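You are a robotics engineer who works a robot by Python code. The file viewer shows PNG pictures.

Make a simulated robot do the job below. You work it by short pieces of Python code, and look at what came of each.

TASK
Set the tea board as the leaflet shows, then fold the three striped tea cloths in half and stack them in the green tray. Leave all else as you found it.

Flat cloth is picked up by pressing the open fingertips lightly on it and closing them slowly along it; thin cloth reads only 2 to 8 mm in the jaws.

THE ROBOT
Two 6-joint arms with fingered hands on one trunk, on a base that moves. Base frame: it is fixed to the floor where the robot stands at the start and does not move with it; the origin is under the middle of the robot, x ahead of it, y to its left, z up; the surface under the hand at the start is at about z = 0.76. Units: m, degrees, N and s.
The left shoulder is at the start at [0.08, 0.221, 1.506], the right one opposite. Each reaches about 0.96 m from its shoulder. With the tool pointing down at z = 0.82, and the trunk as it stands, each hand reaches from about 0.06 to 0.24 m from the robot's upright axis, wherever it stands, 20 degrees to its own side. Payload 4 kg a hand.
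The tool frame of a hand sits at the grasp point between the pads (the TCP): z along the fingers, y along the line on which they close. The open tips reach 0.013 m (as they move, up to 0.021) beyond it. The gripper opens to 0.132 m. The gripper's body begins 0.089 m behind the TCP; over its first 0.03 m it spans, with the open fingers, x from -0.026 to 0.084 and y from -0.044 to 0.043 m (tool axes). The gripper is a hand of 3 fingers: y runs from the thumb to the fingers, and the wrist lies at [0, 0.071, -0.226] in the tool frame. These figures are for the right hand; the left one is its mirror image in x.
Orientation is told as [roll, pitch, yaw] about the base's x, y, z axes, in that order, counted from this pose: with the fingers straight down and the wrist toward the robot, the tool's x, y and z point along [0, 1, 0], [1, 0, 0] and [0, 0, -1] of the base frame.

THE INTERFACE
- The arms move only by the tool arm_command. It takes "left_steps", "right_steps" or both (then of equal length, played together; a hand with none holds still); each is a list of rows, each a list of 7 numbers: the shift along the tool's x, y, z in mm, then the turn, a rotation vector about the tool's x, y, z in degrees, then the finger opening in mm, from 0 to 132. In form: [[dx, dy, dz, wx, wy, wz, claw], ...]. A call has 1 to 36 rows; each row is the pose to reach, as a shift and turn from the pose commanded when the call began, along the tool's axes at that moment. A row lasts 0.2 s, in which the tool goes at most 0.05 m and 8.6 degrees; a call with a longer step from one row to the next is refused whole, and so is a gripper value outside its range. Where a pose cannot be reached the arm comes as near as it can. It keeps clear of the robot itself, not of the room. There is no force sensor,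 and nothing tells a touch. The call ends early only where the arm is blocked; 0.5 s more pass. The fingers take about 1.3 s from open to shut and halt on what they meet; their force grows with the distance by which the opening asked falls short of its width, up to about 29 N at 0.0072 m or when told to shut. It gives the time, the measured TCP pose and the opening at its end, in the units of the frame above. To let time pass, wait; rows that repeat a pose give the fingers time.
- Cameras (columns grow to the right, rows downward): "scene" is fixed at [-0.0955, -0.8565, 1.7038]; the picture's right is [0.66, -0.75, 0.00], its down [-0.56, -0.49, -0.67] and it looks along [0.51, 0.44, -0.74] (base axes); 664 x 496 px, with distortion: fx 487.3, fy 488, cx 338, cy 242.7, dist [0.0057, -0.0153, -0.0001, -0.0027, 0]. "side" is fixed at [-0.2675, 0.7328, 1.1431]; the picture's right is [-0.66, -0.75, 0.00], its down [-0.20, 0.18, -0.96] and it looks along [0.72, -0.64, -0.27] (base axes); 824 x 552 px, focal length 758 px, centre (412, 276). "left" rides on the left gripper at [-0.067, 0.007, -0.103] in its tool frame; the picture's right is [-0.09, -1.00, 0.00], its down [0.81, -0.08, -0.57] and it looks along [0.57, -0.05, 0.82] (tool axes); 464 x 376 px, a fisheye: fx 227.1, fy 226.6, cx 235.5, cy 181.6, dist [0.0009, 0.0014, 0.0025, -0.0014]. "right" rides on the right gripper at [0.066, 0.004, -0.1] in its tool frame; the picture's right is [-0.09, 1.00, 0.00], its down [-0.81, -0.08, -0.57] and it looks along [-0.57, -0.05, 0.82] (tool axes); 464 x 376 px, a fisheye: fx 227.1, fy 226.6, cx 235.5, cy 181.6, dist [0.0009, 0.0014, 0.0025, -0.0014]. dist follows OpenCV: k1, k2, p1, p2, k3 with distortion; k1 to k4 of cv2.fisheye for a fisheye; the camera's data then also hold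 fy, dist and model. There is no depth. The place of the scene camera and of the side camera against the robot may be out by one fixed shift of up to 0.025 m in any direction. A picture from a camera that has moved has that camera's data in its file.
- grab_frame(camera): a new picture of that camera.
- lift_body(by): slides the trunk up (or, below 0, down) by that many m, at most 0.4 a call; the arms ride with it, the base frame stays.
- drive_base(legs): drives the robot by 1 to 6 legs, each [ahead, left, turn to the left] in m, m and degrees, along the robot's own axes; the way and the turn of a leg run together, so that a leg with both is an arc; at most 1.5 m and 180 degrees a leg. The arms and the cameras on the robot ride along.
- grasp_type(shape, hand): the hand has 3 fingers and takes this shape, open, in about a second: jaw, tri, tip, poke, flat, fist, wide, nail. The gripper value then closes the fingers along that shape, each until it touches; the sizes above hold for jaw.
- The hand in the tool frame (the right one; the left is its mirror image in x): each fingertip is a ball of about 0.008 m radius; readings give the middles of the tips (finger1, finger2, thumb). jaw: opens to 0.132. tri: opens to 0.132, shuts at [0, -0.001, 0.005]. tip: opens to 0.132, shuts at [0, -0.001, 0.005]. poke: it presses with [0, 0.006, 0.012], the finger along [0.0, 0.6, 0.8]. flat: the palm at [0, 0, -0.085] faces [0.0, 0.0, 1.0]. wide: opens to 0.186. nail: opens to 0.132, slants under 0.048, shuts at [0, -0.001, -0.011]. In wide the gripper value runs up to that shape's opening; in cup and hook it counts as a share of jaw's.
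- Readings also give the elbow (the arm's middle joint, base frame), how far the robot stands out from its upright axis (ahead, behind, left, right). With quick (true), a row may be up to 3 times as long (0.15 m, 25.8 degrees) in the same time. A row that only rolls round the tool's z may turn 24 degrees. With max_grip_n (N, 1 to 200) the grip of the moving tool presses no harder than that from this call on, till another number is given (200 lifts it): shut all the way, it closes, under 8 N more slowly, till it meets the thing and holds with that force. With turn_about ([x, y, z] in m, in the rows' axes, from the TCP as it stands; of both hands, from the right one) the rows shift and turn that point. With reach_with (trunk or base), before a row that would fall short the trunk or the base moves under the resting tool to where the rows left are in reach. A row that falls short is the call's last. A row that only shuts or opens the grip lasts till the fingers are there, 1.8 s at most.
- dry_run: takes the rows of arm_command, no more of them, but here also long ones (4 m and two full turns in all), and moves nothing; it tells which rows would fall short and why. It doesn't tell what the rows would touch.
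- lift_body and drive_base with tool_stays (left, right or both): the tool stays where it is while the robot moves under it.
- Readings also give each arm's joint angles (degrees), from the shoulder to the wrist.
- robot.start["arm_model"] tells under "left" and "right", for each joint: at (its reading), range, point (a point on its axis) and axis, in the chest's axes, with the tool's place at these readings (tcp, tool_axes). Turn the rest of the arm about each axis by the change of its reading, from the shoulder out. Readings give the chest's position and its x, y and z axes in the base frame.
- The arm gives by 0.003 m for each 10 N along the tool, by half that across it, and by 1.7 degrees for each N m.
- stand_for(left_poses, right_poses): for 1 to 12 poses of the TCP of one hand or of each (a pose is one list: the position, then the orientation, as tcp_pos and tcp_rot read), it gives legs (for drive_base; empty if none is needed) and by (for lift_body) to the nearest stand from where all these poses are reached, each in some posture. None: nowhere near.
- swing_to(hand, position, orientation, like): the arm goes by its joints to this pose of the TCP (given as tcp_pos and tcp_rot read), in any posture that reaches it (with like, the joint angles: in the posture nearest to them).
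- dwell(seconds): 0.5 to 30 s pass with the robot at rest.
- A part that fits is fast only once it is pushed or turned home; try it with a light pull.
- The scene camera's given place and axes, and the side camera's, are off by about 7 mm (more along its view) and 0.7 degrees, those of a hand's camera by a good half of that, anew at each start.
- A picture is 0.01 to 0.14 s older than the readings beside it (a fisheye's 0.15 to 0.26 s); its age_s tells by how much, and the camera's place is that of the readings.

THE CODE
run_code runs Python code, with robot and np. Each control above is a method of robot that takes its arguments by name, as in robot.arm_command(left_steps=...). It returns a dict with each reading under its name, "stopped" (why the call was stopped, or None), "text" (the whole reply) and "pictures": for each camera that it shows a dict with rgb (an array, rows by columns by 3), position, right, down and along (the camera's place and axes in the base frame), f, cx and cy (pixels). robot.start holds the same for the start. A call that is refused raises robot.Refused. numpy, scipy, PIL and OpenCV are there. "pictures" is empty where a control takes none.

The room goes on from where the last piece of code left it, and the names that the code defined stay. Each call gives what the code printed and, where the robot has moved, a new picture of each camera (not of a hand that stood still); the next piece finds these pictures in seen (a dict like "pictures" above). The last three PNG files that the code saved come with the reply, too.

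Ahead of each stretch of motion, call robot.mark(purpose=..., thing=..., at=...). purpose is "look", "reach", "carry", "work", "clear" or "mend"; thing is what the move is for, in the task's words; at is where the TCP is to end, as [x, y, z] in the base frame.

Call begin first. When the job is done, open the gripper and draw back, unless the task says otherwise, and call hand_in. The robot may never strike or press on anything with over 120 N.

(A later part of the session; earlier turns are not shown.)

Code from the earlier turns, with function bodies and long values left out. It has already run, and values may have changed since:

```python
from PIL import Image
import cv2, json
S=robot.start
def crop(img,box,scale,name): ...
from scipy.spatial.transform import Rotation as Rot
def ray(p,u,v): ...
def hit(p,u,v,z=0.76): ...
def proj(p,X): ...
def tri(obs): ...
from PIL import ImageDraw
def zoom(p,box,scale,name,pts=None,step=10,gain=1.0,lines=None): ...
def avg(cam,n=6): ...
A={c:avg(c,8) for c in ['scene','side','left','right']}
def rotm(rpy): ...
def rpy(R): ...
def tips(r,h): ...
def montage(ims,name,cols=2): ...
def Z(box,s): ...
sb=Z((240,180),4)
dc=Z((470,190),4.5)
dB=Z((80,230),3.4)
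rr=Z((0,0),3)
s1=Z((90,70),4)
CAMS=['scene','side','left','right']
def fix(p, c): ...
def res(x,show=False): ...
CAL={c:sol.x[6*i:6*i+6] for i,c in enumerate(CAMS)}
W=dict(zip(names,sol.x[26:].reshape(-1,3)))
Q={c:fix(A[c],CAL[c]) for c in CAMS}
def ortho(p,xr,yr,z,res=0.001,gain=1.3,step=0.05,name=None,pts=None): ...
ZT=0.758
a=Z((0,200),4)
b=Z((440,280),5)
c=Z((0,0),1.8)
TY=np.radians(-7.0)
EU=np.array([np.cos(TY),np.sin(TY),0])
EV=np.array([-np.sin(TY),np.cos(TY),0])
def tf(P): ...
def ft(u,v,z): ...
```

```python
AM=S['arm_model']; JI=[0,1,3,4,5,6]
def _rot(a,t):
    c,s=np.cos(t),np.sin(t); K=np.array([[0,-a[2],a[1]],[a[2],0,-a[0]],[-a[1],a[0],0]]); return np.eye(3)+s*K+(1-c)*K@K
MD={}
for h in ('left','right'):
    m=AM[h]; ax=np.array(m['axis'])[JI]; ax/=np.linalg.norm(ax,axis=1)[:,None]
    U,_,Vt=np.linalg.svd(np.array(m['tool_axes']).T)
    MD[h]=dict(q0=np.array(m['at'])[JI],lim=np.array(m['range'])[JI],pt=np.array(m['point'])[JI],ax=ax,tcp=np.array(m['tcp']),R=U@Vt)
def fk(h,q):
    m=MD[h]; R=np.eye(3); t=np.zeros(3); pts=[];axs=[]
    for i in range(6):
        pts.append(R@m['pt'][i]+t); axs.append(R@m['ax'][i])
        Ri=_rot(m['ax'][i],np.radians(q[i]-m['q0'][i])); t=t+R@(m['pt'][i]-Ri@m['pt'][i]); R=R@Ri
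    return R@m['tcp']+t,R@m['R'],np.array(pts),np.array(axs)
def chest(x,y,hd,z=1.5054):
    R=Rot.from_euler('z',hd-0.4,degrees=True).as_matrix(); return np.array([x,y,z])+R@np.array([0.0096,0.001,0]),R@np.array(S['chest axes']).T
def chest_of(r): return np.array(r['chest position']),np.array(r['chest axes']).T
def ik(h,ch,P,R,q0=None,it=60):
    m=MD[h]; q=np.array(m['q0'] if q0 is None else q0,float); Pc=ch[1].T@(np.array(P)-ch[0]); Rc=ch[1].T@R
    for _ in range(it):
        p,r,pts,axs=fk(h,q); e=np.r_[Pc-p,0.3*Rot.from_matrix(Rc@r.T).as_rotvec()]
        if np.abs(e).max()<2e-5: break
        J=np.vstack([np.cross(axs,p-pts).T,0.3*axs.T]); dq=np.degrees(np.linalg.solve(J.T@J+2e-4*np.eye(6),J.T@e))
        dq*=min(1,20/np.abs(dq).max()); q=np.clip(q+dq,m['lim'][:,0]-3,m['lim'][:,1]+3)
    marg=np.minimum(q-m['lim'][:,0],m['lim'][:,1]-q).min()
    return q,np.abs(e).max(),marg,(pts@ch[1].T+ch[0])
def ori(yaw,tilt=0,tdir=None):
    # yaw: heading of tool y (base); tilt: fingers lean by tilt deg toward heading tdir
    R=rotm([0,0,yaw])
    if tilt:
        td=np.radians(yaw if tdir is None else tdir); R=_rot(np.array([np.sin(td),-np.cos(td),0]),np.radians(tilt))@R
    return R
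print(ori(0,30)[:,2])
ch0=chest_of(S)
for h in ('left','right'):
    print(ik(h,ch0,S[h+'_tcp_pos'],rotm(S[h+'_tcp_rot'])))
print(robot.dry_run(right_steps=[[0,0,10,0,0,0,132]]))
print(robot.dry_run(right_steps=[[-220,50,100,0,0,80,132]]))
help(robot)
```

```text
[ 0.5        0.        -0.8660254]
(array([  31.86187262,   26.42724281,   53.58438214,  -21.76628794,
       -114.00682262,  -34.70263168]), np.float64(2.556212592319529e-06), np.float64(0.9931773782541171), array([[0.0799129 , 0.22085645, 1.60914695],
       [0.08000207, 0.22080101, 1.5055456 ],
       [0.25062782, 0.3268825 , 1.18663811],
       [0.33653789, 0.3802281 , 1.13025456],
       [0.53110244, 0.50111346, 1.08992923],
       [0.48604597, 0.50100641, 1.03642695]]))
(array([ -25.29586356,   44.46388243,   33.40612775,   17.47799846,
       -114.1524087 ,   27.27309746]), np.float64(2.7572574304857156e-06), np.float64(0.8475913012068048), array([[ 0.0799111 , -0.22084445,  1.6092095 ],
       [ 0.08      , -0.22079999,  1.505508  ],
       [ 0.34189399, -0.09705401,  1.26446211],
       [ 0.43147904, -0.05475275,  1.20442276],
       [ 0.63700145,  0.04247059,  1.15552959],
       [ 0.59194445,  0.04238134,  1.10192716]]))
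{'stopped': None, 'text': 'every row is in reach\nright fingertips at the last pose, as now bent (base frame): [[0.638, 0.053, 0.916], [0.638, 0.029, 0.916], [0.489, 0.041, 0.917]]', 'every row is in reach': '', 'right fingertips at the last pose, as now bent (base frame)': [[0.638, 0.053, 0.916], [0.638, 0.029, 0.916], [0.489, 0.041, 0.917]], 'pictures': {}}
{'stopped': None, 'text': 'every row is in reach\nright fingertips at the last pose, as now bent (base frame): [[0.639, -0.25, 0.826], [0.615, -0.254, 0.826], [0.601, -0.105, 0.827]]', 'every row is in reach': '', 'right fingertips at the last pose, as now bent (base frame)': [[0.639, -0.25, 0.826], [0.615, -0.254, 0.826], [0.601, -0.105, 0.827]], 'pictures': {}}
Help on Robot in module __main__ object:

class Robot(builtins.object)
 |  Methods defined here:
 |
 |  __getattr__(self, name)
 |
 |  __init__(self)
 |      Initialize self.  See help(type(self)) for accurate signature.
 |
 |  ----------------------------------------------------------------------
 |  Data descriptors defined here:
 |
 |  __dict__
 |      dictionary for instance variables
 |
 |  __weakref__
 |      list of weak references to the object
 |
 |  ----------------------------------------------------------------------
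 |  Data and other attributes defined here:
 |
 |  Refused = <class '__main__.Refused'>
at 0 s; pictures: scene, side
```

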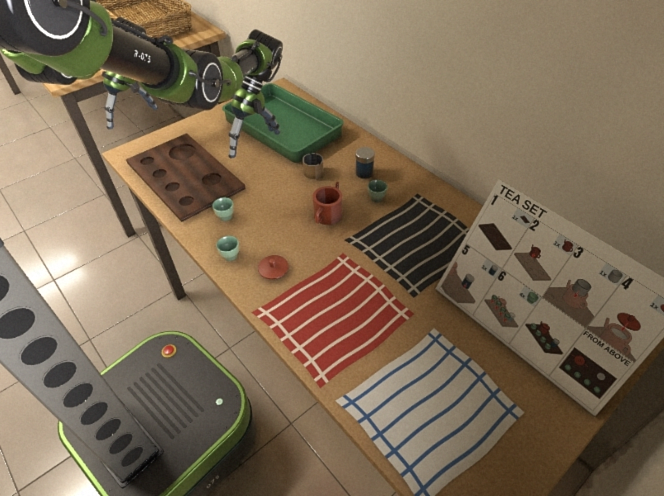

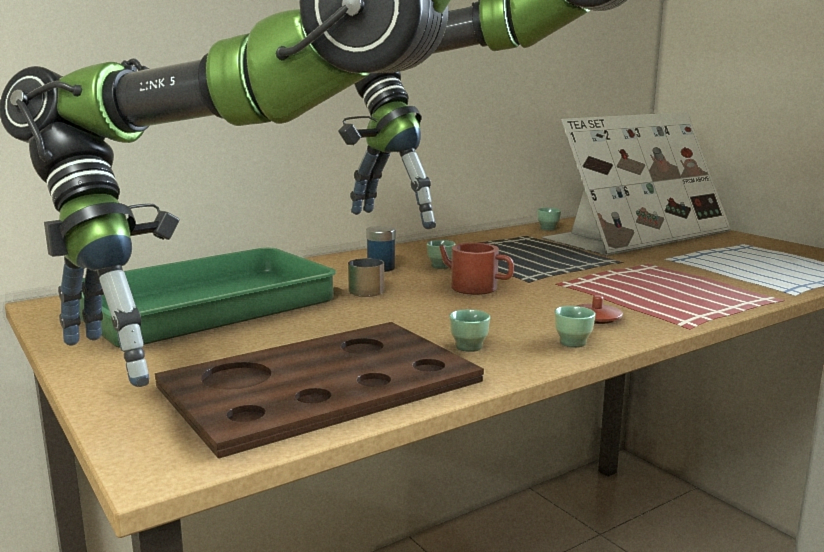

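```python
d8=Z((340,220),8)
sp,e=tri([(Q['scene'],*s1(990,454)),(Q['side'],*d8(815,207)),(Q['right'],*rr(972,718))]);print('spout',sp,e,np.degrees(np.arctan2(*(sp-W['pot'])[1::-1])))
hd,e=tri([(Q['side'],*d8(1372,375)),(Q['right'],*rr(725,757)),(Q['scene'],*s1(911,585))]);print('handle',hd,e,np.degrees(np.arctan2(*(W['pot']-hd)[1::-1])),np.degrees(np.arctan2(*(sp-hd)[1::-1])))
def ranges(h,ch,P,tilt=0,tdir=None,mm=3):
    out=[];
    for sgn in (1,-1):
        q=None
        for yaw in range(0,sgn*225,sgn*15):
            q,e,m,_=ik(h,ch,P,ori(yaw,tilt,tdir),q)
            if e<1e-3 and m>mm: out.append(yaw)
    out=sorted(set(out)); s=[];
    for y in out:
        if s and y-s[-1][1]==15: s[-1][1]=y
        else: s.append([y,y])
    return s
TG=dict(pot=(.6135,-.182,.805),inf=(.72,-.025,.80),lid=(.38,-.211,.79),cad=(.821,-.141,.815),A=(.4215,.028,.79),B=(.337,-.095,.79),C=(.76,-.239,.79),hP=(.507,.34,.82),hP2=(.507,.34,.92),hC=(.485,.166,.83),h1=(.4075,.383,.80),h4=(.378,.144,.80))
for st in [(-.005,0,0.4,1.5054),(.15,0,0,1.5054),(.18,-.15,-7,1.5054),(.18,.15,-7,1.5054)]:
    print(st)
    for n,P in TG.items(): print('  ',n,'L',ranges('left',chest(*st),P),'R',ranges('right',chest(*st),P))
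```

```text
spout [ 0.67647216 -0.16239769  0.82558297] [array([ 0.2, -0.5]), array([0.4, 0.4]), array([-0.3, -0.2])] 17.30152268192788
handle [ 0.55130824 -0.20095518  0.80801601] [array([-1.7, -0.8]), array([0.7, 1.2]), array([-0.7,  1.5])] 16.93963950049112 17.121758158351742
(-0.005, 0, 0.4, 1.5054)
   pot L [] R [[-210, -195], [90, 90]]
   inf L [] R []
   lid L [[45, 105]] R [[-165, -45], [45, 165]]
   cad L [] R []
   A L [[-195, 135]] R [[-135, 210]]
   B L [[-210, 120]] R [[-135, -15], [75, 195]]
   C L [] R []
   hP L [[-150, 0], [30, 180]] R []
   hP2 L [[-150, -60], [90, 180]] R []
   hC L [[-180, -60], [45, 165]] R [[-210, -150], [135, 135]]
   h1 L [[-135, -15], [60, 195]] R []
   h4 L [[-180, -60], [30, 150]] R [[-120, 30], [75, 210]]
(0.15, 0, 0, 1.5054)
   pot L [[-210, -150], [60, 120]] R [[-165, -30], [45, 180]]
   inf L [[75, 135]] R [[-60, -60], [105, 105]]
   lid L [[-210, 90]] R [[-165, -30], [45, 180]]
   cad L [] R [[-210, -180], [-120, -120], [135, 135], [195, 210]]
   A L [[-210, -90], [0, 120]] R [[-120, 15], [90, 210]]
   B L [[-210, -105], [-30, 90]] R [[-120, 15], [90, 210]]
   C L [] R [[90, 90]]
   hP L [[-150, -30], [75, 195]] R [[-105, -105]]
   hP2 L [[-135, -60], [105, 195]] R [[-195, -135], [-30, -30]]
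   hC L [[-180, -75], [45, 150]] R [[-105, 210]]
   h1 L [[-120, 0], [90, 210]] R []
   h4 L [[-195, -75], [15, 135]] R [[-105, 45], [105, 210]]
(0.18, -0.15, -7, 1.5054)
   pot L [[-210, -75], [0, 135]] R [[-135, 195]]
   inf L [[-180, 150]] R [[-135, -120]]
   lid L [[-210, -120], [-30, 90]] R [[-120, 0], [90, 210]]
   cad L [[-210, -210], [180, 210]] R []
   A L [[-180, -45], [15, 165]] R [[-105, 210]]
   B L [[-210, -120], [-30, 90]] R [[-90, 30], [120, 210]]
   C L [[-195, -150], [90, 135]] R [[-210, -180], [-90, -90], [120, 120], [210, 210]]
   hP L [[-120, 0], [105, 210]] R []
   hP2 L [[-105, -30], [135, 210]] R []
   hC L [[-135, -30], [90, 195]] R [[-165, -120], [-60, -60]]
   h1 L [[-90, 30], [120, 210]] R []
   h4 L [[-120, 0], [90, 210]] R [[-180, -120]]
(0.18, 0.15, -7, 1.5054)
   pot L [] R [[-180, -45], [15, 150]]
   inf L [[-165, -165], [90, 120]] R [[-165, -45], [60, 180]]
   lid L [[105, 135]] R [[-210, -90], [0, 120]]
   cad L [] R [[-210, -195], [120, 120], [180, 210]]
   A L [[-210, -105], [-30, 105]] R [[-135, -15], [75, 195]]
   B L [[-210, 75]] R [[-180, -30], [15, 165]]
   C L [] R [[-180, -135], [90, 90], [180, 210]]
   hP L [[-180, -60], [60, 165]] R [[-105, 15]]
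   hP2 L [[-165, -90], [90, 165]] R [[-105, -15], [120, 210]]
   hC L [[-210, -105], [15, 120]] R [[-120, -15], [105, 210]]
   h1 L [[-165, -30], [45, 180]] R [[-90, 15]]
   h4 L [[-210, -120], [-15, 105]] R [[-105, 15], [105, 210]]
at 0 s; pictures: none, as the robot has not moved
```

```python
cD=hit(Q['side'],*dc(357,93),0.8043);print(tf(cD))
# size-based depth check for cup D
for n,(u0,u1) in dict(A=(449.4,489.8),B=(554.4,595.1),C=(426.3,455.4),D=(537.3,560.4)).items():
    P=W['cup'+n] if n!='D' else cD
    print(n,(u1-u0)*((P-Q['side']['position'])@Q['side']['along'])/758.3)
def seg_d(P,a,b):
    t=np.clip((P-a)@(b-a)/((b-a)@(b-a)),0,1); return np.linalg.norm(P-a-t[...,None]*(b-a),axis=-1)
def spheres(h,P,R,pts,op=0.08):
    sx=1 if h=='right' else -1; L=[]
    def cap(a,b,r,n,nm):
        for t in np.linspace(0,1,n): L.append((a+(b-a)*t,r,nm))
    cap(pts[1],pts[2],.065,6,'upper'); L.append((pts[2],.08,'elbow')); cap(pts[3],pts[4],.052,6,'fore'); L.append((pts[4],.065,'wrist')); cap(pts[5],P+R@[0,0,-.12],.047,4,'body')
    L.append((P+R@[sx*.068,.005,-.103],.024,'cam'))
    for x,y0,y1 in ((.012,.035,op/2+.009),(-.012,.035,op/2+.009),(0,-.03,-op/2-.009)):
        cap(P+R@[x,y0,-.09],P+R@[x,y1*1.15,-.035],.014,3,'fing'); cap(P+R@[x,y1*1.15,-.035],P+R@[x,y1,.008],.01,3,'tip')
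    return L
def clear(h,P,R,pts,op=.08):
    out={}
    for c,r,nm in spheres(h,np.array(P),R,pts,op):
        u,v,z=c@EU,c@EV,c[2]
        d={'wall':1.0-u-r,'rwall':v+1.02-r}
        s=np.clip(((u-.661)*.1505+(z-.76)*.264)/(.1505**2+.264**2),0,1); d['leaf']=np.linalg.norm([u-.661-s*.1505,z-.76-s*.264,v-np.clip(v,-.9,-.477)])-r
        g=seg_d(np.array([[u,v,z]]),np.array([.847,-.565,.76]),np.array([.76,-.565,.93]))[0]-r; d['gus']=g
        if nm not in('tip','fing'): d['table']=np.linalg.norm([u-np.clip(u,.272,.99),v-np.clip(v,-.918,.585),z-.758])-r
        for k,x in d.items():
            if k not in out or x<out[k][0]: out[k]=(round(float(x),3),nm)
    return out
def stand(u,v,hd=0,z=1.5054):
    p=ft(u,v,0); return chest(p[0],p[1],hd-7,z)
def test(h,ch,P,R,q0=None,op=.08):
    q,e,m,pts=ik(h,ch,P,R,q0); c=clear(h,P,R,pts,op); k=min(c,key=lambda k:c[k][0])
    return q,e<1e-3,round(m),k,c[k]
qs=np.array([0,40,50,-40,-80,90.])
for st in [(.2,.1,0,1.5054),(.22,.1,0,1.40),(.22,.1,0,1.30),(.22,.1,0,1.25),(.22,-.05,0,1.40),(.22,-.15,0,1.45)]:
    ch=stand(*st);print(st)
    for d,t in [(-90,35),(-90,45),(-90,55),(-100,45),(-80,55)]:
        q,ok,m,k,c=test('right',ch,[cD[0],cD[1],.797],ori(d-7-90,t,d-7),qs); print('   ',d,t,q.round(),ok,m,k,c)
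```

```text
[ 0.906  -0.5502  0.8043]
A 0.05551998644324261
B 0.05685251150647124
C 0.05586912778694781
D 0.05403872304977172
(0.2, 0.1, 0, 1.5054)
    -90 35 [ 28.  39.  19. -43.  -4. 175.] False -3 leaf (0.014, 'body')
    -90 45 [ 26.  42.  15. -82.  -5. 175.] False -3 gus (0.016, 'tip')
    -90 55 [  15.   30.   27. -135.  -15.  170.] False 2 gus (0.014, 'tip')
    -100 45 [ 23.  43.  14. -88. -13. 175.] False -3 gus (0.017, 'tip')
    -80 55 [ 26.  41.   9.   8.  13. 110.] False 7 gus (0.011, 'tip')
(0.22, 0.1, 0, 1.4)
    -90 35 [ 29.  54.   4. -16.  -7. 151.] False 2 leaf (0.005, 'wrist')
    -90 45 [ 27.  47.  14. -66. -10. 175.] False -3 gus (0.016, 'tip')
    -90 55 [ 22.  44.  15. -99. -16. 175.] False -3 gus (0.014, 'tip')
    -100 45 [ 24.  42.  25. -56. -21. 175.] False -3 gus (0.017, 'tip')
    -80 55 [ 26.  39.  24. -88.  -6. 175.] False -3 gus (0.011, 'tip')
(0.22, 0.1, 0, 1.3)
    -90 35 [ 29.  40.  47.  -7. -36. 141.] True 31 leaf (0.005, 'wrist')
    -90 45 [ 26.  37.  47. -23. -30. 150.] True 22 gus (0.016, 'tip')
    -90 55 [ 24.  37.  44. -46. -25. 167.] True 5 gus (0.014, 'tip')
    -100 45 [ 24.  44.  35. -43. -32. 175.] True -3 gus (0.017, 'tip')
    -80 55 [ 27.  31.  53. -18. -21. 134.] True 38 gus (0.011, 'tip')
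(0.22, 0.1, 0, 1.25)
    -90 35 [ 29.  39.  57.  -6. -45. 140.] True 32 leaf (0.005, 'wrist')
    -90 45 [ 26.  36.  58. -18. -39. 144.] True 28 gus (0.016, 'tip')
    -90 55 [ 24.  34.  56. -34. -33. 153.] True 19 gus (0.014, 'tip')
    -100 45 [ 24.  41.  49. -33. -41. 164.] True 8 gus (0.017, 'tip')
    -80 55 [ 27.  30.  64. -13. -30. 128.] True 44 gus (0.011, 'tip')
(0.22, -0.05, 0, 1.4)
    -90 35 [ 15.  32.  44. -30. -30. 171.] True 1 leaf (0.005, 'wrist')
    -90 45 [ 12.  33.  38. -55. -28. 175.] False -3 gus (0.016, 'tip')
    -90 55 [  7.  41.  18. -90. -31. 175.] False -3 gus (0.014, 'tip')
    -100 45 [  9.  45.  16. -73. -34. 175.] False -3 gus (0.017, 'tip')
    -80 55 [ 11.  28.  42. -71. -21. 175.] False -3 gus (0.011, 'tip')
(0.22, -0.15, 0, 1.45)
    -90 35 [  4.  34.  31. -53. -29. 175.] False -3 leaf (0.01, 'wrist')
    -90 45 [ -1.  41.  16. -80. -32. 175.] False -3 gus (0.016, 'tip')
    -90 55 [ -4.  32.  29. -83. -37. 175.] False -3 gus (0.014, 'tip')
    -100 45 [ -2.  41.  18. -74. -39. 175.] False -3 gus (0.017, 'tip')
    -80 55 [  -4.   37.   16. -100.  -31.  175.] False -3 gus (0.011, 'tip')
at 0 s; pictures: none, as the robot has not moved
```

```python
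cD=np.array([.844,-.668,.8043])
def ikbest(h,ch,P,R):
    best=None
    for q0 in ([0,30,60,0,-70,0],[0,30,60,0,-60,110],[0,30,60,0,-60,-110]):
        q,e,m,pts=ik(h,ch,P,R,q0)
        sc=(m if e<1e-3 else -99)-(50 if q[4]>0 else 0)
        if best is None or sc>best[0]: best=(sc,q,e,m,pts)
    return best[1:]
def test(h,ch,P,R,op=.08):
    q,e,m,pts=ikbest(h,ch,P,R); c=clear(h,P,R,pts,op); c.pop('gus'); k=min(c,key=lambda k:c[k][0])
    return q.round(),e<1e-3,round(m),k,c[k]
for st in [(.2,-.1,0,1.40),(.2,-.1,0,1.33),(.2,-.1,0,1.25),(.2,0,0,1.33),(.2,-.2,0,1.25)]:
    ch=stand(*st);print(st)
    for h in ('right','left'):
      for fl in (-90,90):
        for d,t in [(-60,45),(-70,45),(-80,45),(-90,45),(-80,55),(-65,58),(-90,38)]:
            r=test(h,ch,[cD[0],cD[1],.797],ori(d-7+fl,t,d-7))
            if r[1] and r[2]>3: print('   ',h,fl,d,t,*r)
```

```text
(0.2, -0.1, 0, 1.4)
    right -90 -60 45 [ 15.  24.  52.  13. -20. 108.] True 50 leaf (-0.045, 'wrist')
    right -90 -70 45 [ 12.  28.  47. -21. -19. 147.] True 25 leaf (-0.017, 'wrist')
    right -90 -90 45 [   7.   46.   12.  -79.  -27. -141.] True 10 wall (0.011, 'fing')
    right -90 -80 55 [   7.   37.   24.  -90.  -24. -143.] True 22 wall (0.016, 'fing')
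    right -90 -90 38 [   9.   40.   28.  -50.  -27. -167.] True 5 wall (0.011, 'fing')
(0.2, -0.1, 0, 1.33)
    right -90 -60 45 [ 15.  21.  69.   8. -33. 113.] True 59 leaf (-0.045, 'wrist')
    right -90 -70 45 [ 12.  24.  65. -12. -32. 138.] True 34 leaf (-0.017, 'wrist')
    right -90 -80 45 [  9.  28.  59. -31. -35. 160.] True 12 leaf (0.01, 'wrist')
    right -90 -65 58 [ 10.  20.  64. -26. -20. 140.] True 32 leaf (-0.001, 'wrist')
(0.2, -0.1, 0, 1.25)
    right -90 -60 45 [ 15.  21.  82.   6. -46. 116.] True 56 leaf (-0.045, 'wrist')
    right -90 -70 45 [ 12.  23.  79.  -9. -46. 134.] True 38 leaf (-0.017, 'wrist')
    right -90 -80 45 [  9.  27.  74. -23. -47. 150.] True 22 leaf (0.01, 'wrist')
    right -90 -90 45 [  7.  31.  67. -35. -51. 166.] True 6 wall (0.011, 'fing')
    right -90 -80 55 [  7.  25.  71. -38. -42. 157.] True 15 wall (0.016, 'fing')
    right -90 -65 58 [ 10.  19.  79. -16. -33. 129.] True 43 leaf (-0.001, 'wrist')
    right -90 -90 38 [  9.  32.  68. -26. -53. 162.] True 10 wall (0.011, 'fing')
    right 90 -60 45 [   6.   42.   48.  -56. -102.  -25.] True 13 wall (0.021, 'tip')
    right 90 -70 45 [   5.   52.   28.  -52. -105.  -11.] True 10 wall (0.004, 'wrist')
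    right 90 -65 58 [   3.   44.   37.  -63. -101.   -7.] True 14 table (0.012, 'cam')
(0.2, 0, 0, 1.33)
    right -90 -60 45 [ 25.  28.  59.  24. -32.  93.] True 57 leaf (-0.045, 'wrist')
    right -90 -70 45 [ 22.  30.  55.   4. -28. 118.] True 53 leaf (-0.017, 'wrist')
    right -90 -80 45 [ 19.  33.  50. -19. -27. 146.] True 26 leaf (0.01, 'wrist')
    right -90 -80 55 [ 17.  32.  46. -46. -21. 166.] True 6 wall (0.016, 'fing')
    right -90 -65 58 [ 21.  26.  55.   5. -15. 107.] True 53 leaf (-0.001, 'wrist')
    right -90 -90 38 [ 19.  39.  42. -26. -32. 162.] True 10 wall (0.011, 'fing')
(0.2, -0.2, 0, 1.25)
    right -90 -60 45 [  4.  19.  86.  -7. -48. 131.] True 41 leaf (-0.045, 'wrist')
    right -90 -70 45 [  1.  22.  82. -21. -49. 147.] True 25 leaf (-0.017, 'wrist')
    right -90 -80 45 [ -1.  25.  76. -33. -53. 162.] True 10 leaf (0.009, 'fore')
    right -90 -80 55 [ -4.  25.  72. -47. -49. 168.] True 4 wall (0.016, 'fing')
    right -90 -65 58 [ -1.  17.  81. -32. -38. 147.] True 25 leaf (-0.001, 'wrist')
    right 90 -60 45 [  -4.   41.   49.  -55. -109.  -20.] True 6 wall (0.021, 'tip')
    right 90 -65 58 [  -6.   45.   36.  -60. -109.   -2.] True 6 table (0.012, 'cam')
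at 0 s; pictures: none, as the robot has not moved
```

```python
for st in [(.2,-.1,0,1.5054),(.2,-.1,0,1.43),(.2,-.1,0,1.36)]:
    ch=stand(*st);print(st)
    L=[('pot',(.6135,-.182,.818),107,0),('hP',(.507,.34,.83),173,0),('hPup',(.507,.34,.95),173,0),('inf',(.72,-.025,.816),125,0),('hPi',(.507,.34,.87),150,0),('lid',(.38,-.211,.797),85,0),
       ('cad',(.821,-.141,.83),120,0),('cad',(.821,-.141,.83),83,20),('hC',(.485,.166,.84),150,0),('hC',(.485,.166,.84),140,20),('C',(.76,-.239,.80),120,0),('C',(.76,-.239,.80),70,20),('A',(.4215,.028,.80),110,0),('B',(.337,-.095,.80),70,0),
       ('h1',(.4075,.383,.815),173,0),('h2',(.398,.303,.815),173,0),('h3',(.3875,.224,.815),173,0),('h3',(.3875,.224,.9),173,0),('h1',(.4075,.383,.815),173,20)]
    for n,P,yaw,t in L:
        q,e,m,pts=ikbest('left',ch,P,ori(yaw,t,yaw-90)); print('  ',n,yaw,t,q.round(),e<1e-3,round(m),'elbow',tf(pts[2]).round(2))
```

```text
(0.2, -0.1, 0, 1.5054)
   pot 107 0 [-27.  -3.  85.  30. -53. 129.] True 43 elbow [0.31 0.11 1.13]
   hP 173 0 [ 70. -11.  95.  39. -72. 102.] True 37 elbow [0.27 0.08 1.13]
   hPup 173 0 [ 70. -12. 116.  37. -88. 114.] True 27 elbow [0.27 0.08 1.13]
   inf 125 0 [ -0.   2.  79.  35. -57. 119.] True 53 elbow [0.34 0.12 1.13]
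   hPi 150 0 [ 71.  -8.  99.  40. -93.  88.] True 22 elbow [0.28 0.1  1.13]
   lid 85 0 [-61. -19.  95.  25. -43. 140.] True 32 elbow [0.25 0.19 1.14]
   cad 120 0 [-11.  25.  50.  35. -48. 121.] True 48 elbow [0.48 0.08 1.18]
   cad 83 20 [-10.  18.  58.  44. -57.  75.] True 56 elbow [0.44 0.09 1.16]
   hC 150 0 [ 51. -31. 110.  40. -72.  96.] True 35 elbow [ 0.19 -0.    1.16]
   hC 140 20 [ 47. -39. 112.  46. -55.  71.] True 27 elbow [ 0.15 -0.03  1.19]
   C 120 0 [-24.  25.  44.  31. -37. 132.] True 40 elbow [0.46 0.04 1.18]
   C 70 20 [-22.  20.  49.  47. -54.  68.] True 47 elbow [0.44 0.06 1.17]
   A 110 0 [ 14. -39. 107.  44. -65.  85.] True 27 elbow [0.09 0.07 1.19]
   B 70 0 [-53. -35. 105.  40. -49. 110.] True 31 elbow [0.18 0.27 1.18]
   h1 173 0 [ 90.  -9.  90.  40. -83.  85.] True 17 elbow [0.29 0.1  1.13]
   h2 173 0 [ 90. -21. 100.  41. -82.  83.] True 17 elbow [0.29 0.02 1.14]
   h3 173 0 [ 90. -32. 107.  41. -78.  80.] True 17 elbow [ 0.29 -0.05  1.17]
   h3 173 0 [ 90. -36. 123.  40. -88.  88.] True 17 elbow [ 0.29 -0.07  1.18]
   h1 173 20 [ 90. -20.  97.  45. -65.  68.] True 17 elbow [0.29 0.03 1.14]
(0.2, -0.1, 0, 1.43)
   pot 107 0 [-27.  -4.  99.  27. -64. 136.] True 36 elbow [0.3  0.11 1.05]
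   hP 173 0 [ 70. -13. 109.  37. -82. 110.] True 33 elbow [0.27 0.08 1.06]
   hPup 173 0 [ 70.  -9. 126.  38. -99. 122.] True 16 elbow [0.28 0.1  1.05]
   inf 125 0 [ -0.   0.  94.  31. -68. 127.] True 45 elbow [0.33 0.12 1.06]
   hPi 150 0 [  71.   -8.  111.   41. -102.   96.] True 13 elbow [0.28 0.11 1.05]
   lid 85 0 [-61. -21. 110.  21. -54. 147.] True 25 elbow [0.24 0.21 1.07]
   cad 120 0 [-11.  21.  69.  29. -61. 131.] True 41 elbow [0.45 0.08 1.09]
   cad 83 20 [-10.  15.  75.  39. -68.  86.] True 47 elbow [0.42 0.09 1.08]
   hC 150 0 [ 51. -33. 124.  39. -81. 104.] True 23 elbow [ 0.18 -0.01  1.09]
   hC 140 20 [ 47. -43. 126.  41. -63.  80.] True 21 elbow [ 0.13 -0.05  1.13]
   C 120 0 [-24.  20.  66.  23. -52. 143.] True 29 elbow [0.43 0.05 1.09]
   C 70 20 [-22.  15.  70.  41. -65.  81.] True 50 elbow [0.41 0.07 1.08]
   A 110 0 [ 14. -43. 122.  41. -73.  93.] True 23 elbow [0.06 0.07 1.13]
   B 70 0 [-53. -39. 120.  35. -58. 118.] True 27 elbow [0.17 0.28 1.11]
   h1 173 0 [ 90. -11. 105.  40. -93.  93.] True 17 elbow [0.29 0.09 1.05]
   h2 173 0 [ 90. -23. 115.  40. -91.  91.] True 17 elbow [0.29 0.01 1.07]
   h3 173 0 [ 90. -36. 121.  40. -87.  87.] True 17 elbow [ 0.29 -0.07  1.1 ]
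   h3 173 0 [ 90. -37. 136.  40. -97.  96.] True 11 elbow [ 0.29 -0.07  1.11]
   h1 173 20 [ 90. -22. 112.  42. -74.  76.] True 17 elbow [0.29 0.01 1.07]
(0.2, -0.1, 0, 1.36)
   pot 107 0 [-27.  -3. 110.  25. -75. 141.] True 31 elbow [0.3  0.11 0.98]
   hP 173 0 [ 70. -12. 120.  37. -91. 117.] True 24 elbow [0.27 0.08 0.99]
   hPup 173 0 [  70.   -4.  134.   40. -109.  131.] True 6 elbow [0.29 0.13 0.98]
   inf 125 0 [ -0.   1. 105.  29. -78. 133.] True 37 elbow [0.33 0.12 0.99]
   hPi 150 0 [  71.   -6.  121.   44. -111.  105.] True 4 elbow [0.29 0.12 0.98]
   lid 85 0 [-61. -22. 122.  18. -65. 151.] True 21 elbow [0.24 0.21 1.  ]
   cad 120 0 [-11.  21.  80.  27. -71. 137.] True 35 elbow [0.45 0.08 1.02]
   cad 83 20 [-10.  15.  87.  37. -77.  93.] True 38 elbow [0.42 0.09 1.01]
   hC 150 0 [ 51. -33. 136.  38. -90. 111.] True 11 elbow [ 0.18 -0.01  1.02]
   hC 140 20 [ 47. -45. 139.  38. -71.  87.] True 8 elbow [ 0.13 -0.05  1.07]
   C 120 0 [-24.  19.  79.  20. -63. 148.] True 24 elbow [0.43 0.05 1.02]
   C 70 20 [-22.  14.  83.  38. -75.  89.] True 40 elbow [0.41 0.07 1.01]
   A 110 0 [ 14. -46. 134.  39. -80. 100.] True 13 elbow [0.05 0.06 1.07]
   B 70 0 [-53. -41. 133.  32. -67. 125.] True 14 elbow [0.16 0.29 1.05]
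   h1 173 0 [  90.  -10.  116.   41. -102.  100.] True 13 elbow [0.29 0.09 0.98]
   h2 173 0 [  90.  -23.  126.   41. -100.   99.] True 15 elbow [0.29 0.01 1.  ]
   h3 173 0 [ 90. -37. 134.  40. -95.  94.] True 13 elbow [ 0.29 -0.07  1.04]
   h3 173 0 [  90.  -34.  147.   42. -107.  105.] True 0 elbow [ 0.29 -0.06  1.03]
   h1 173 20 [ 90. -23. 124.  40. -83.  84.] True 17 elbow [0.29 0.01 1.  ]
at 0 s; pictures: none, as the robot has not moved
```

```python
for st in [(.15,-.1,0,1.5054),(.15,-.15,0,1.5054)]:
    ch=stand(*st);print(st)
    L=[('pot',(.6135,-.182,.818),107,0),('hP',(.507,.34,.83),173,0),('hPup',(.507,.34,.95),173,0),('inf',(.72,-.025,.816),125,0),('hPi',(.507,.34,.87),160,0),('lid',(.38,-.211,.797),85,0),
       ('cad',(.821,-.141,.83),120,0),('cad',(.821,-.141,.83),135,0),('hC',(.485,.166,.84),150,0),('C',(.76,-.239,.80),120,0),('A',(.4215,.028,.80),110,0),('A',(.4215,.028,.80),80,0),('B',(.337,-.095,.80),70,0),
       ('h1',(.4075,.383,.815),173,0),('h2',(.398,.303,.815),173,0),('h3',(.3875,.224,.815),173,0),('h3',(.3875,.224,.9),173,0)]
    for n,P,yaw,t in L:
        q,e,m,pts=ikbest('left',ch,P,ori(yaw,t,yaw-90)); print('  ',n,yaw,t,q.round(),e<1e-3,round(m),'elbow',tf(pts[2]).round(2))
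    for z in (1.35,1.3,1.25):
        for d,t in [(-80,45),(-80,52),(-85,48)]:
            print('  D',z,d,t,*test('right',stand(st[0],st[1],0,z),[cD[0],cD[1],.797],ori(d-97,t,d-7)))
```

```text
(0.15, -0.1, 0, 1.5054)
   pot 107 0 [-23.   5.  76.  32. -54. 125.] True 47 elbow [0.3  0.09 1.13]
   hP 173 0 [ 62.  -8.  92.  38. -67. 109.] True 45 elbow [0.23 0.1  1.13]
   hPup 173 0 [ 62.  -9. 113.  35. -83. 121.] True 32 elbow [0.23 0.1  1.13]
   inf 125 0 [ -0.  10.  69.  35. -55. 118.] True 54 elbow [0.34 0.12 1.14]
   hPi 160 0 [ 63.  -7.  98.  39. -81. 102.] True 34 elbow [0.23 0.11 1.13]
   lid 85 0 [-52. -15.  92.  31. -48. 129.] True 43 elbow [0.2  0.16 1.13]
   cad 120 0 [-10.  43.  17.  45. -38. 107.] True 15 elbow [0.52 0.07 1.26]
   cad 135 0 [-12.  36.  30.  31. -33. 133.] True 28 elbow [0.48 0.07 1.23]
   hC 150 0 [ 40. -25. 107.  39. -67. 106.] True 40 elbow [0.14 0.04 1.15]
   C 120 0 [-22.  43.  12.  47. -26. 112.] False 10 elbow [0.5  0.01 1.26]
   A 110 0 [  9. -32. 104.  42. -65.  92.] True 34 elbow [0.07 0.09 1.17]
   A 80 0 [ 10. -27. 101.  39. -86.  71.] True 29 elbow [0.1  0.1  1.15]
   B 70 0 [-39. -30. 103.  42. -60.  99.] True 36 elbow [0.12 0.22 1.16]
   h1 173 0 [ 81.  -8.  90.  41. -78.  92.] True 26 elbow [0.23 0.1  1.13]
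   h2 173 0 [ 78. -20. 100.  41. -74.  93.] True 29 elbow [0.22 0.03 1.14]
   h3 173 0 [ 72. -31. 106.  42. -67.  94.] True 35 elbow [ 0.19 -0.03  1.17]
   h3 173 0 [ 72. -35. 123.  39. -77. 103.] True 24 elbow [ 0.18 -0.05  1.18]
  D 1.35 -80 45 [  9.  43.  29. -49. -24. 175.] False -3 leaf (0.01, 'wrist')
  D 1.35 -80 52 [   7.   48.   15.  -81.  -23. -150.] True 13 wall (0.016, 'fing')
  D 1.35 -85 48 [  6.  49.  17. -70. -26. 175.] False -3 wall (0.013, 'fing')
  D 1.3 -80 45 [  9.  37.  47. -33. -34. 163.] True 9 leaf (0.01, 'wrist')
  D 1.3 -80 52 [  7.  37.  44. -48. -31. 173.] True -1 wall (0.016, 'fing')
  D 1.3 -85 48 [  7.  41.  40. -48. -35. 175.] False -3 wall (0.013, 'fing')
  D 1.25 -80 45 [  9.  36.  58. -27. -42. 155.] True 17 leaf (0.01, 'wrist')
  D 1.25 -80 52 [  7.  35.  56. -38. -39. 161.] True 11 wall (0.016, 'fing')
  D 1.25 -85 48 [  7.  38.  53. -39. -42. 167.] True 5 wall (0.013, 'fing')
(0.15, -0.15, 0, 1.5054)
   pot 107 0 [-16.   2.  80.  35. -58. 118.] True 54 elbow [0.28 0.05 1.13]
   hP 173 0 [ 65.  -1.  85.  38. -69. 106.] True 42 elbow [0.25 0.1  1.13]
   hPup 173 0 [ 65.  -2. 106.  36. -86. 118.] True 29 elbow [0.25 0.09 1.13]
   inf 125 0 [  7.  11.  68.  37. -59. 112.] True 56 elbow [0.34 0.08 1.14]
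   hPi 160 0 [ 66.  -0.  91.  39. -83.  99.] True 32 elbow [0.25 0.1  1.13]
   lid 85 0 [-44. -20.  96.  35. -51. 120.] True 46 elbow [0.17 0.13 1.14]
   cad 120 0 [ -5.  38.  27.  43. -44. 107.] True 25 elbow [0.5  0.04 1.23]
   cad 135 0 [ -6.  33.  36.  33. -38. 128.] True 34 elbow [0.47 0.04 1.21]
   hC 150 0 [ 49. -20. 104.  40. -74. 100.] True 41 elbow [ 0.18 -0.    1.14]
   C 120 0 [-17.  34.  28.  40. -35. 116.] True 26 elbow [ 0.47 -0.    1.22]
   A 110 0 [ 27. -30. 103.  41. -77.  79.] True 36 elbow [0.1  0.   1.16]
   A 80 0 [ 24. -25. 100.  35. -95.  60.] True 20 elbow [0.13 0.02 1.15]
   B 70 0 [-23. -33. 105.  43. -69.  85.] True 33 elbow [0.08 0.14 1.17]
   h1 173 0 [ 82.  -1.  82.  41. -78.  90.] True 25 elbow [0.24 0.1  1.13]
   h2 173 0 [ 80. -13.  94.  41. -77.  92.] True 27 elbow [0.23 0.02 1.13]
   h3 173 0 [ 76. -24. 102.  41. -72.  93.] True 31 elbow [ 0.21 -0.05  1.15]
   h3 173 0 [ 76. -27. 119.  39. -82. 102.] True 28 elbow [ 0.2  -0.06  1.15]
  D 1.35 -80 45 [  4.  40.  33. -50. -29. 175.] False -3 leaf (0.01, 'wrist')
  D 1.35 -80 52 [   2.   43.   24.  -73.  -28. -157.] True 15 wall (0.016, 'fing')
  D 1.35 -85 48 [  1.  48.  17. -70. -31. 175.] False -3 wall (0.013, 'fing')
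  D 1.3 -80 45 [  4.  36.  50. -37. -38. 169.] True 3 leaf (0.01, 'wrist')
  D 1.3 -80 52 [  2.  36.  46. -51. -35. 175.] False -3 wall (0.016, 'fing')
  D 1.3 -85 48 [  2.  40.  42. -50. -39. 175.] False -3 wall (0.013, 'fing')
  D 1.25 -80 45 [  4.  35.  60. -31. -45. 161.] True 11 leaf (0.01, 'wrist')
  D 1.25 -80 52 [  2.  34.  58. -42. -42. 166.] True 6 wall (0.016, 'fing')
  D 1.25 -85 48 [  2.  37.  54. -42. -46. 171.] True 1 wall (0.013, 'fing')
at 0 s; pictures: none, as the robot has not moved
```

```python
from scipy.spatial.transform import Slerp
from scipy.ndimage import gaussian_filter1d
cur=dict(S); GR={'left':132.,'right':132.}
def upd(r):
    for k,v in r.items():
        if k not in('pictures',): cur[k]=v
    return r
def pose(h,r=None):
    r=r or cur; return np.array(r[h+'_tcp_pos'],float),rotm(r[h+'_tcp_rot'])
def show(r=None):
    r=r or cur
    for h in('left','right'): print(h,r[h+'_tcp_pos'],r[h+'_tcp_rot'],'w',r[h+'_gripper_width'],'q',r[h+'_joint angles'])
    print('t',r['t'],'base',r['robot x, y, heading'],'chest',r['chest position'],'stopped',r['stopped'])
def dense(h,wps,v,w,blend,start=None):
    P0,R0_=start or pose(h); Ps=[P0];Rs=[R0_];Gs=[GR[h]]
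    for wp in wps:
        P,R,g=(list(wp)+[None,None])[:3]
        Ps.append(Ps[-1] if P is None else np.array(P,float)); Rs.append(Rs[-1] if R is None else R); Gs.append(Gs[-1] if g is None else g)
    Ps=np.array(Ps); RR=Rot.from_matrix(np.array(Rs))
    vv=np.broadcast_to(v,len(wps))
    c=np.maximum(np.maximum(np.linalg.norm(np.diff(Ps,axis=0),axis=1)/vv,np.degrees((RR[:-1].inv()*RR[1:]).magnitude())/w),np.maximum(np.abs(np.diff(Gs))/18,1e-3))
    k=np.r_[0,np.cumsum(c)]; s=np.linspace(0,k[-1],400)
    q=Slerp(k,RR)(np.clip(s,0,k[-1])).as_quat()
    for i in range(1,len(q)):
        if q[i]@q[i-1]<0: q[i]*=-1
    D=np.c_[np.stack([np.interp(s,k,Ps[:,i]) for i in range(3)],1),q,np.interp(s,k,Gs)]
    if len(wps)>1 and blend:
        E=np.vstack([2*D[0]-D[:0:-1],D,2*D[-1]-D[-2::-1]]); E=gaussian_filter1d(E,min(blend/k[-1]*399,60),axis=0); D=E[399:799]
    return D,k[-1],(P0,R0_)
def plan(v=0.042,w=7.5,blend=0.6,hold=0,n=None,start={},**hs):
    DD={h:dense(h,wps,v[h] if isinstance(v,dict) else v,w,blend,start.get(h)) for h,wps in hs.items()}
    K=max(d[1] for d in DD.values()); ta=min(2.0,K)
    N=n or int(np.ceil(K+ta)); t=np.arange(1,N+1)/N*(K+ta)
    s=np.where(t<ta,t*t/(2*ta),np.where(t>K,K-(K+ta-t)**2/(2*ta),t-ta/2))/K
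    rows={};abs_={}
    for h,(D,_,(P0,Rs)) in DD.items():
        E=np.stack([np.interp(s,np.linspace(0,1,400),D[:,i]) for i in range(8)],1); L=[];B=[]
        for e in E:
            R=Rot.from_quat(e[3:7]).as_matrix()
            L.append([float(x) for x in np.r_[Rs.T@(e[:3]-P0)*1000,Rot.from_matrix(Rs.T@R).as_rotvec(degrees=True),np.clip(e[7],0,132)].round(3)]); B.append((e[:3],R,e[7]))
        rows[h+'_steps']=L+[L[-1]]*hold; abs_[h]=B
    return rows,abs_
def check(pl,verbose=True):
    rows,ab=pl; ch=chest_of(cur)
    for h,B in ab.items():
        q=np.array(cur[h+'_joint angles'])[JI]; mm=999;ee=0;cl={};dq=0
        for P,R,g in B:
            q2,e,m,pts=ik(h,ch,P,R,q); dq=max(dq,np.abs(q2-q).max()); q=q2; mm=min(mm,m);ee=max(ee,e)
            for k,x in clear(h,P,R,pts,g/1000).items():
                if k not in cl or x[0]<cl[k][0]: cl[k]=x
        print(h,len(B),'rows; margin',round(mm),'err',round(ee,4),'dq',round(dq),'q',q.round(),{k:x for k,x in cl.items() if x[0]<.06})
    r=robot.dry_run(**rows); print(r['text'][:600]); return 'every row is in reach' in r['text']
def run(pl,**kw):
    rows,ab=pl; r=upd(robot.arm_command(**rows,**kw))
    for h in ab: GR[h]=rows[h+'_steps'][-1][6]
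    if r['stopped']: print('STOPPED',r['stopped'],r['text'])
    return r
def go(kw={},**k):
    pl=plan(**k)
    if not check(pl): raise RuntimeError('not in reach')
    return run(pl,**kw)
def grip(h,g,n=1,**kw):
    hs=[h] if isinstance(h,str) else h; g0={x:GR[x] for x in hs}
    r=upd(robot.arm_command(**{x+'_steps':[[0,0,0,0,0,0,float(g0[x]+(g-g0[x])*(i+1)/n)] for i in range(n)] for x in hs},**kw))
    for x in hs: GR[x]=g
    return r
def leg_to(u,v,hd):
    x,y,h=cur['robot x, y, heading']; p=ft(u,v,0); d=Rot.from_euler('z',-h,degrees=True).apply([p[0]-x,p[1]-y,0]); return d[0],d[1],hd-7-h
def cam(c,n=4): return fix(avg(c,n),CAL[c])
dx,dy,dh=leg_to(.135,-.13,0); print(dx,dy,dh)
# a leg with a turn is an arc: aim the chord
th=np.radians(dh); k=(th/2)/np.sin(th/2); lg=k*_rot([0,0,1],-th/2)@[dx,dy,0]; print(lg)
robot.mark(purpose='reach',thing='teapot',at=[.6135,-.182,.90])
r=upd(robot.drive_base(legs=[[float(lg[0]),float(lg[1]),float(dh)]])); print(r['text']); print(tf([*cur['robot x, y, heading'][:2],0]))
```

```text
0.12222367757087402 -0.14754023183213882 -7.4
[ 0.13158146 -0.13944222  0.        ]
t: 2.1
left_tcp_pos: [0.6472, 0.2902, 0.8649]
left_tcp_rot: [0.0, 0.2, -7.4]
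left_gripper_width: 0.132
left_shape: jaw
left_fingertips: [[-0.0116, 0.0739, 0.0051], [0.0121, 0.0744, 0.0045], [0.0004, -0.0744, 0.0038]]
left_joint angles: [31.9, 25.6, 0.0, 55.5, -21.9, -114.8, -35.1]
left_elbow: [0.411, 0.144, 1.184]
right_tcp_pos: [0.6936, -0.1787, 0.9292]
right_tcp_rot: [0.0, 0.2, -7.4]
right_gripper_width: 0.132
right_shape: jaw
right_fingertips: [[0.012, 0.0739, 0.0052], [-0.0119, 0.0738, 0.0042], [0.0, -0.0743, 0.004]]
right_joint angles: [-25.2, 42.9, 0.0, 36.6, 17.7, -115.6, 27.8]
right_elbow: [0.446, -0.288, 1.257]
trunk travel left (down, up): [-0.758, 0.082]
robot x, y, heading: [0.1289, -0.1482, -7.2]
stands out: [0.7, 0.29, 0.55, 0.32]
chest position: [0.132, -0.1467, 1.5054]
chest axes: [[0.9917, -0.1281, -0.0044], [0.1281, 0.9918, 0.0], [0.0044, -0.0005, 1.0]]
[ 0.146  -0.1314  0.    ]
at 2 s; pictures: scene, right, left, side
```

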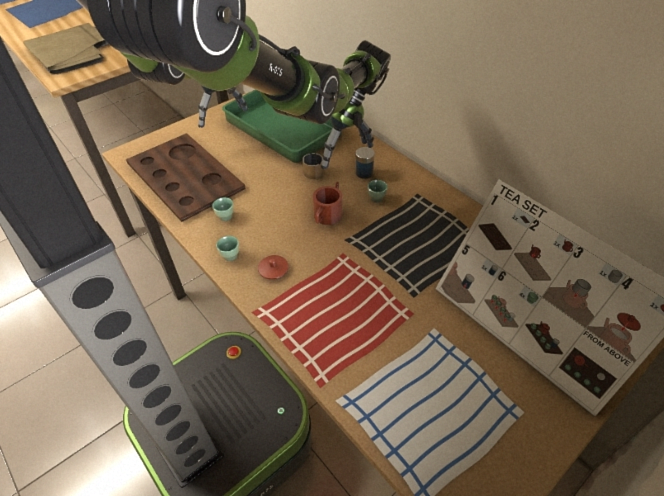

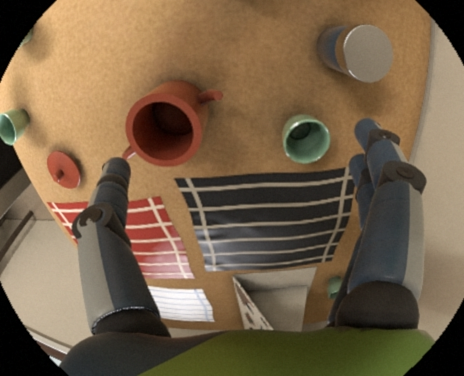

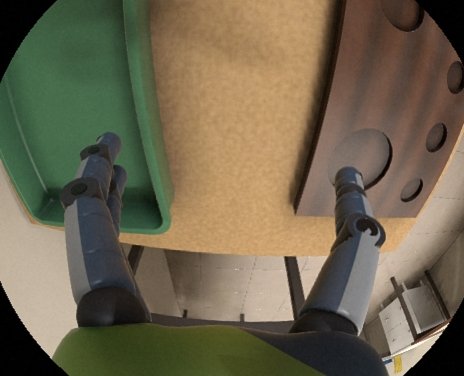

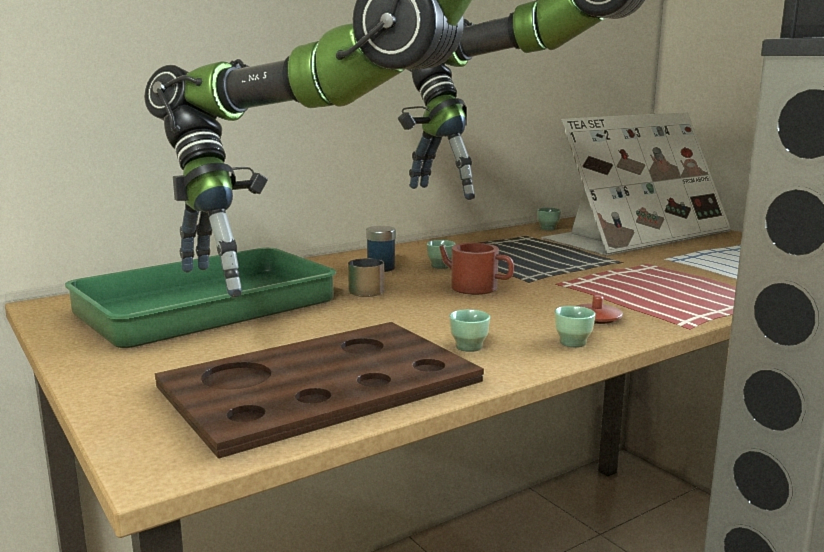

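```python
B={c:avg(c,6) for c in CAMS}; S1=dict(cur)
def circ(c,r,n=48,a0=0,a1=360):
    a=np.radians(np.linspace(a0,a1,n,endpoint=(a1-a0)<360)); return np.array(c)+r*np.stack([np.cos(a),np.sin(a),0*a],1)
CI={'pot':[*W['pot'],.040],'potin':[*W['pot'],.0315],'cupA':[*W['cupA'],.0278],'cupB':[*W['cupB'],.0278],'cupC':[*W['cupC'],.0278],'cupD':[*cD,.0278],'inf':[*W['inf'],.030],'cad':[*W['cad'],.0275],
 'h1':[*W['h1'],.0205],'h2':[*W['h2'],.0205],'h3':[*W['h3'],.0205],'h4':[*W['h4'],.0205],'hP':[*W['hP'],.042],'hC':[*W['hC'],.028],'lid':[*W['knob'][:2],.768,.039]}
def over(p,box,s,name,keys=None,gain=1.3,extra=None,step=20):
    pts=[proj(p,circ(CI[k][:3],CI[k][3])) for k in (CI if keys is None else keys)]
    if extra is not None: pts.append(proj(p,extra))
    return zoom(p,box,s,name,np.vstack(pts),step=step,gain=gain)
over(fix(B['right'],CAL['right']),(0,0,420,320),3.6,'a.png')
over(fix(B['left'],CAL['left']),(280,0,464,240),5,'b.png',gain=1.6)
montage([zoom(B['side'],(170,240,255,305),8,'a0.jpg',proj(Q['side'],tips(cur,'left'))),zoom(B['side'],(400,150,485,215),8,'a0.jpg',proj(Q['side'],tips(cur,'right')))],'c.png')
```

```text
at 2 s; pictures: a.png, b.png, c.png
```

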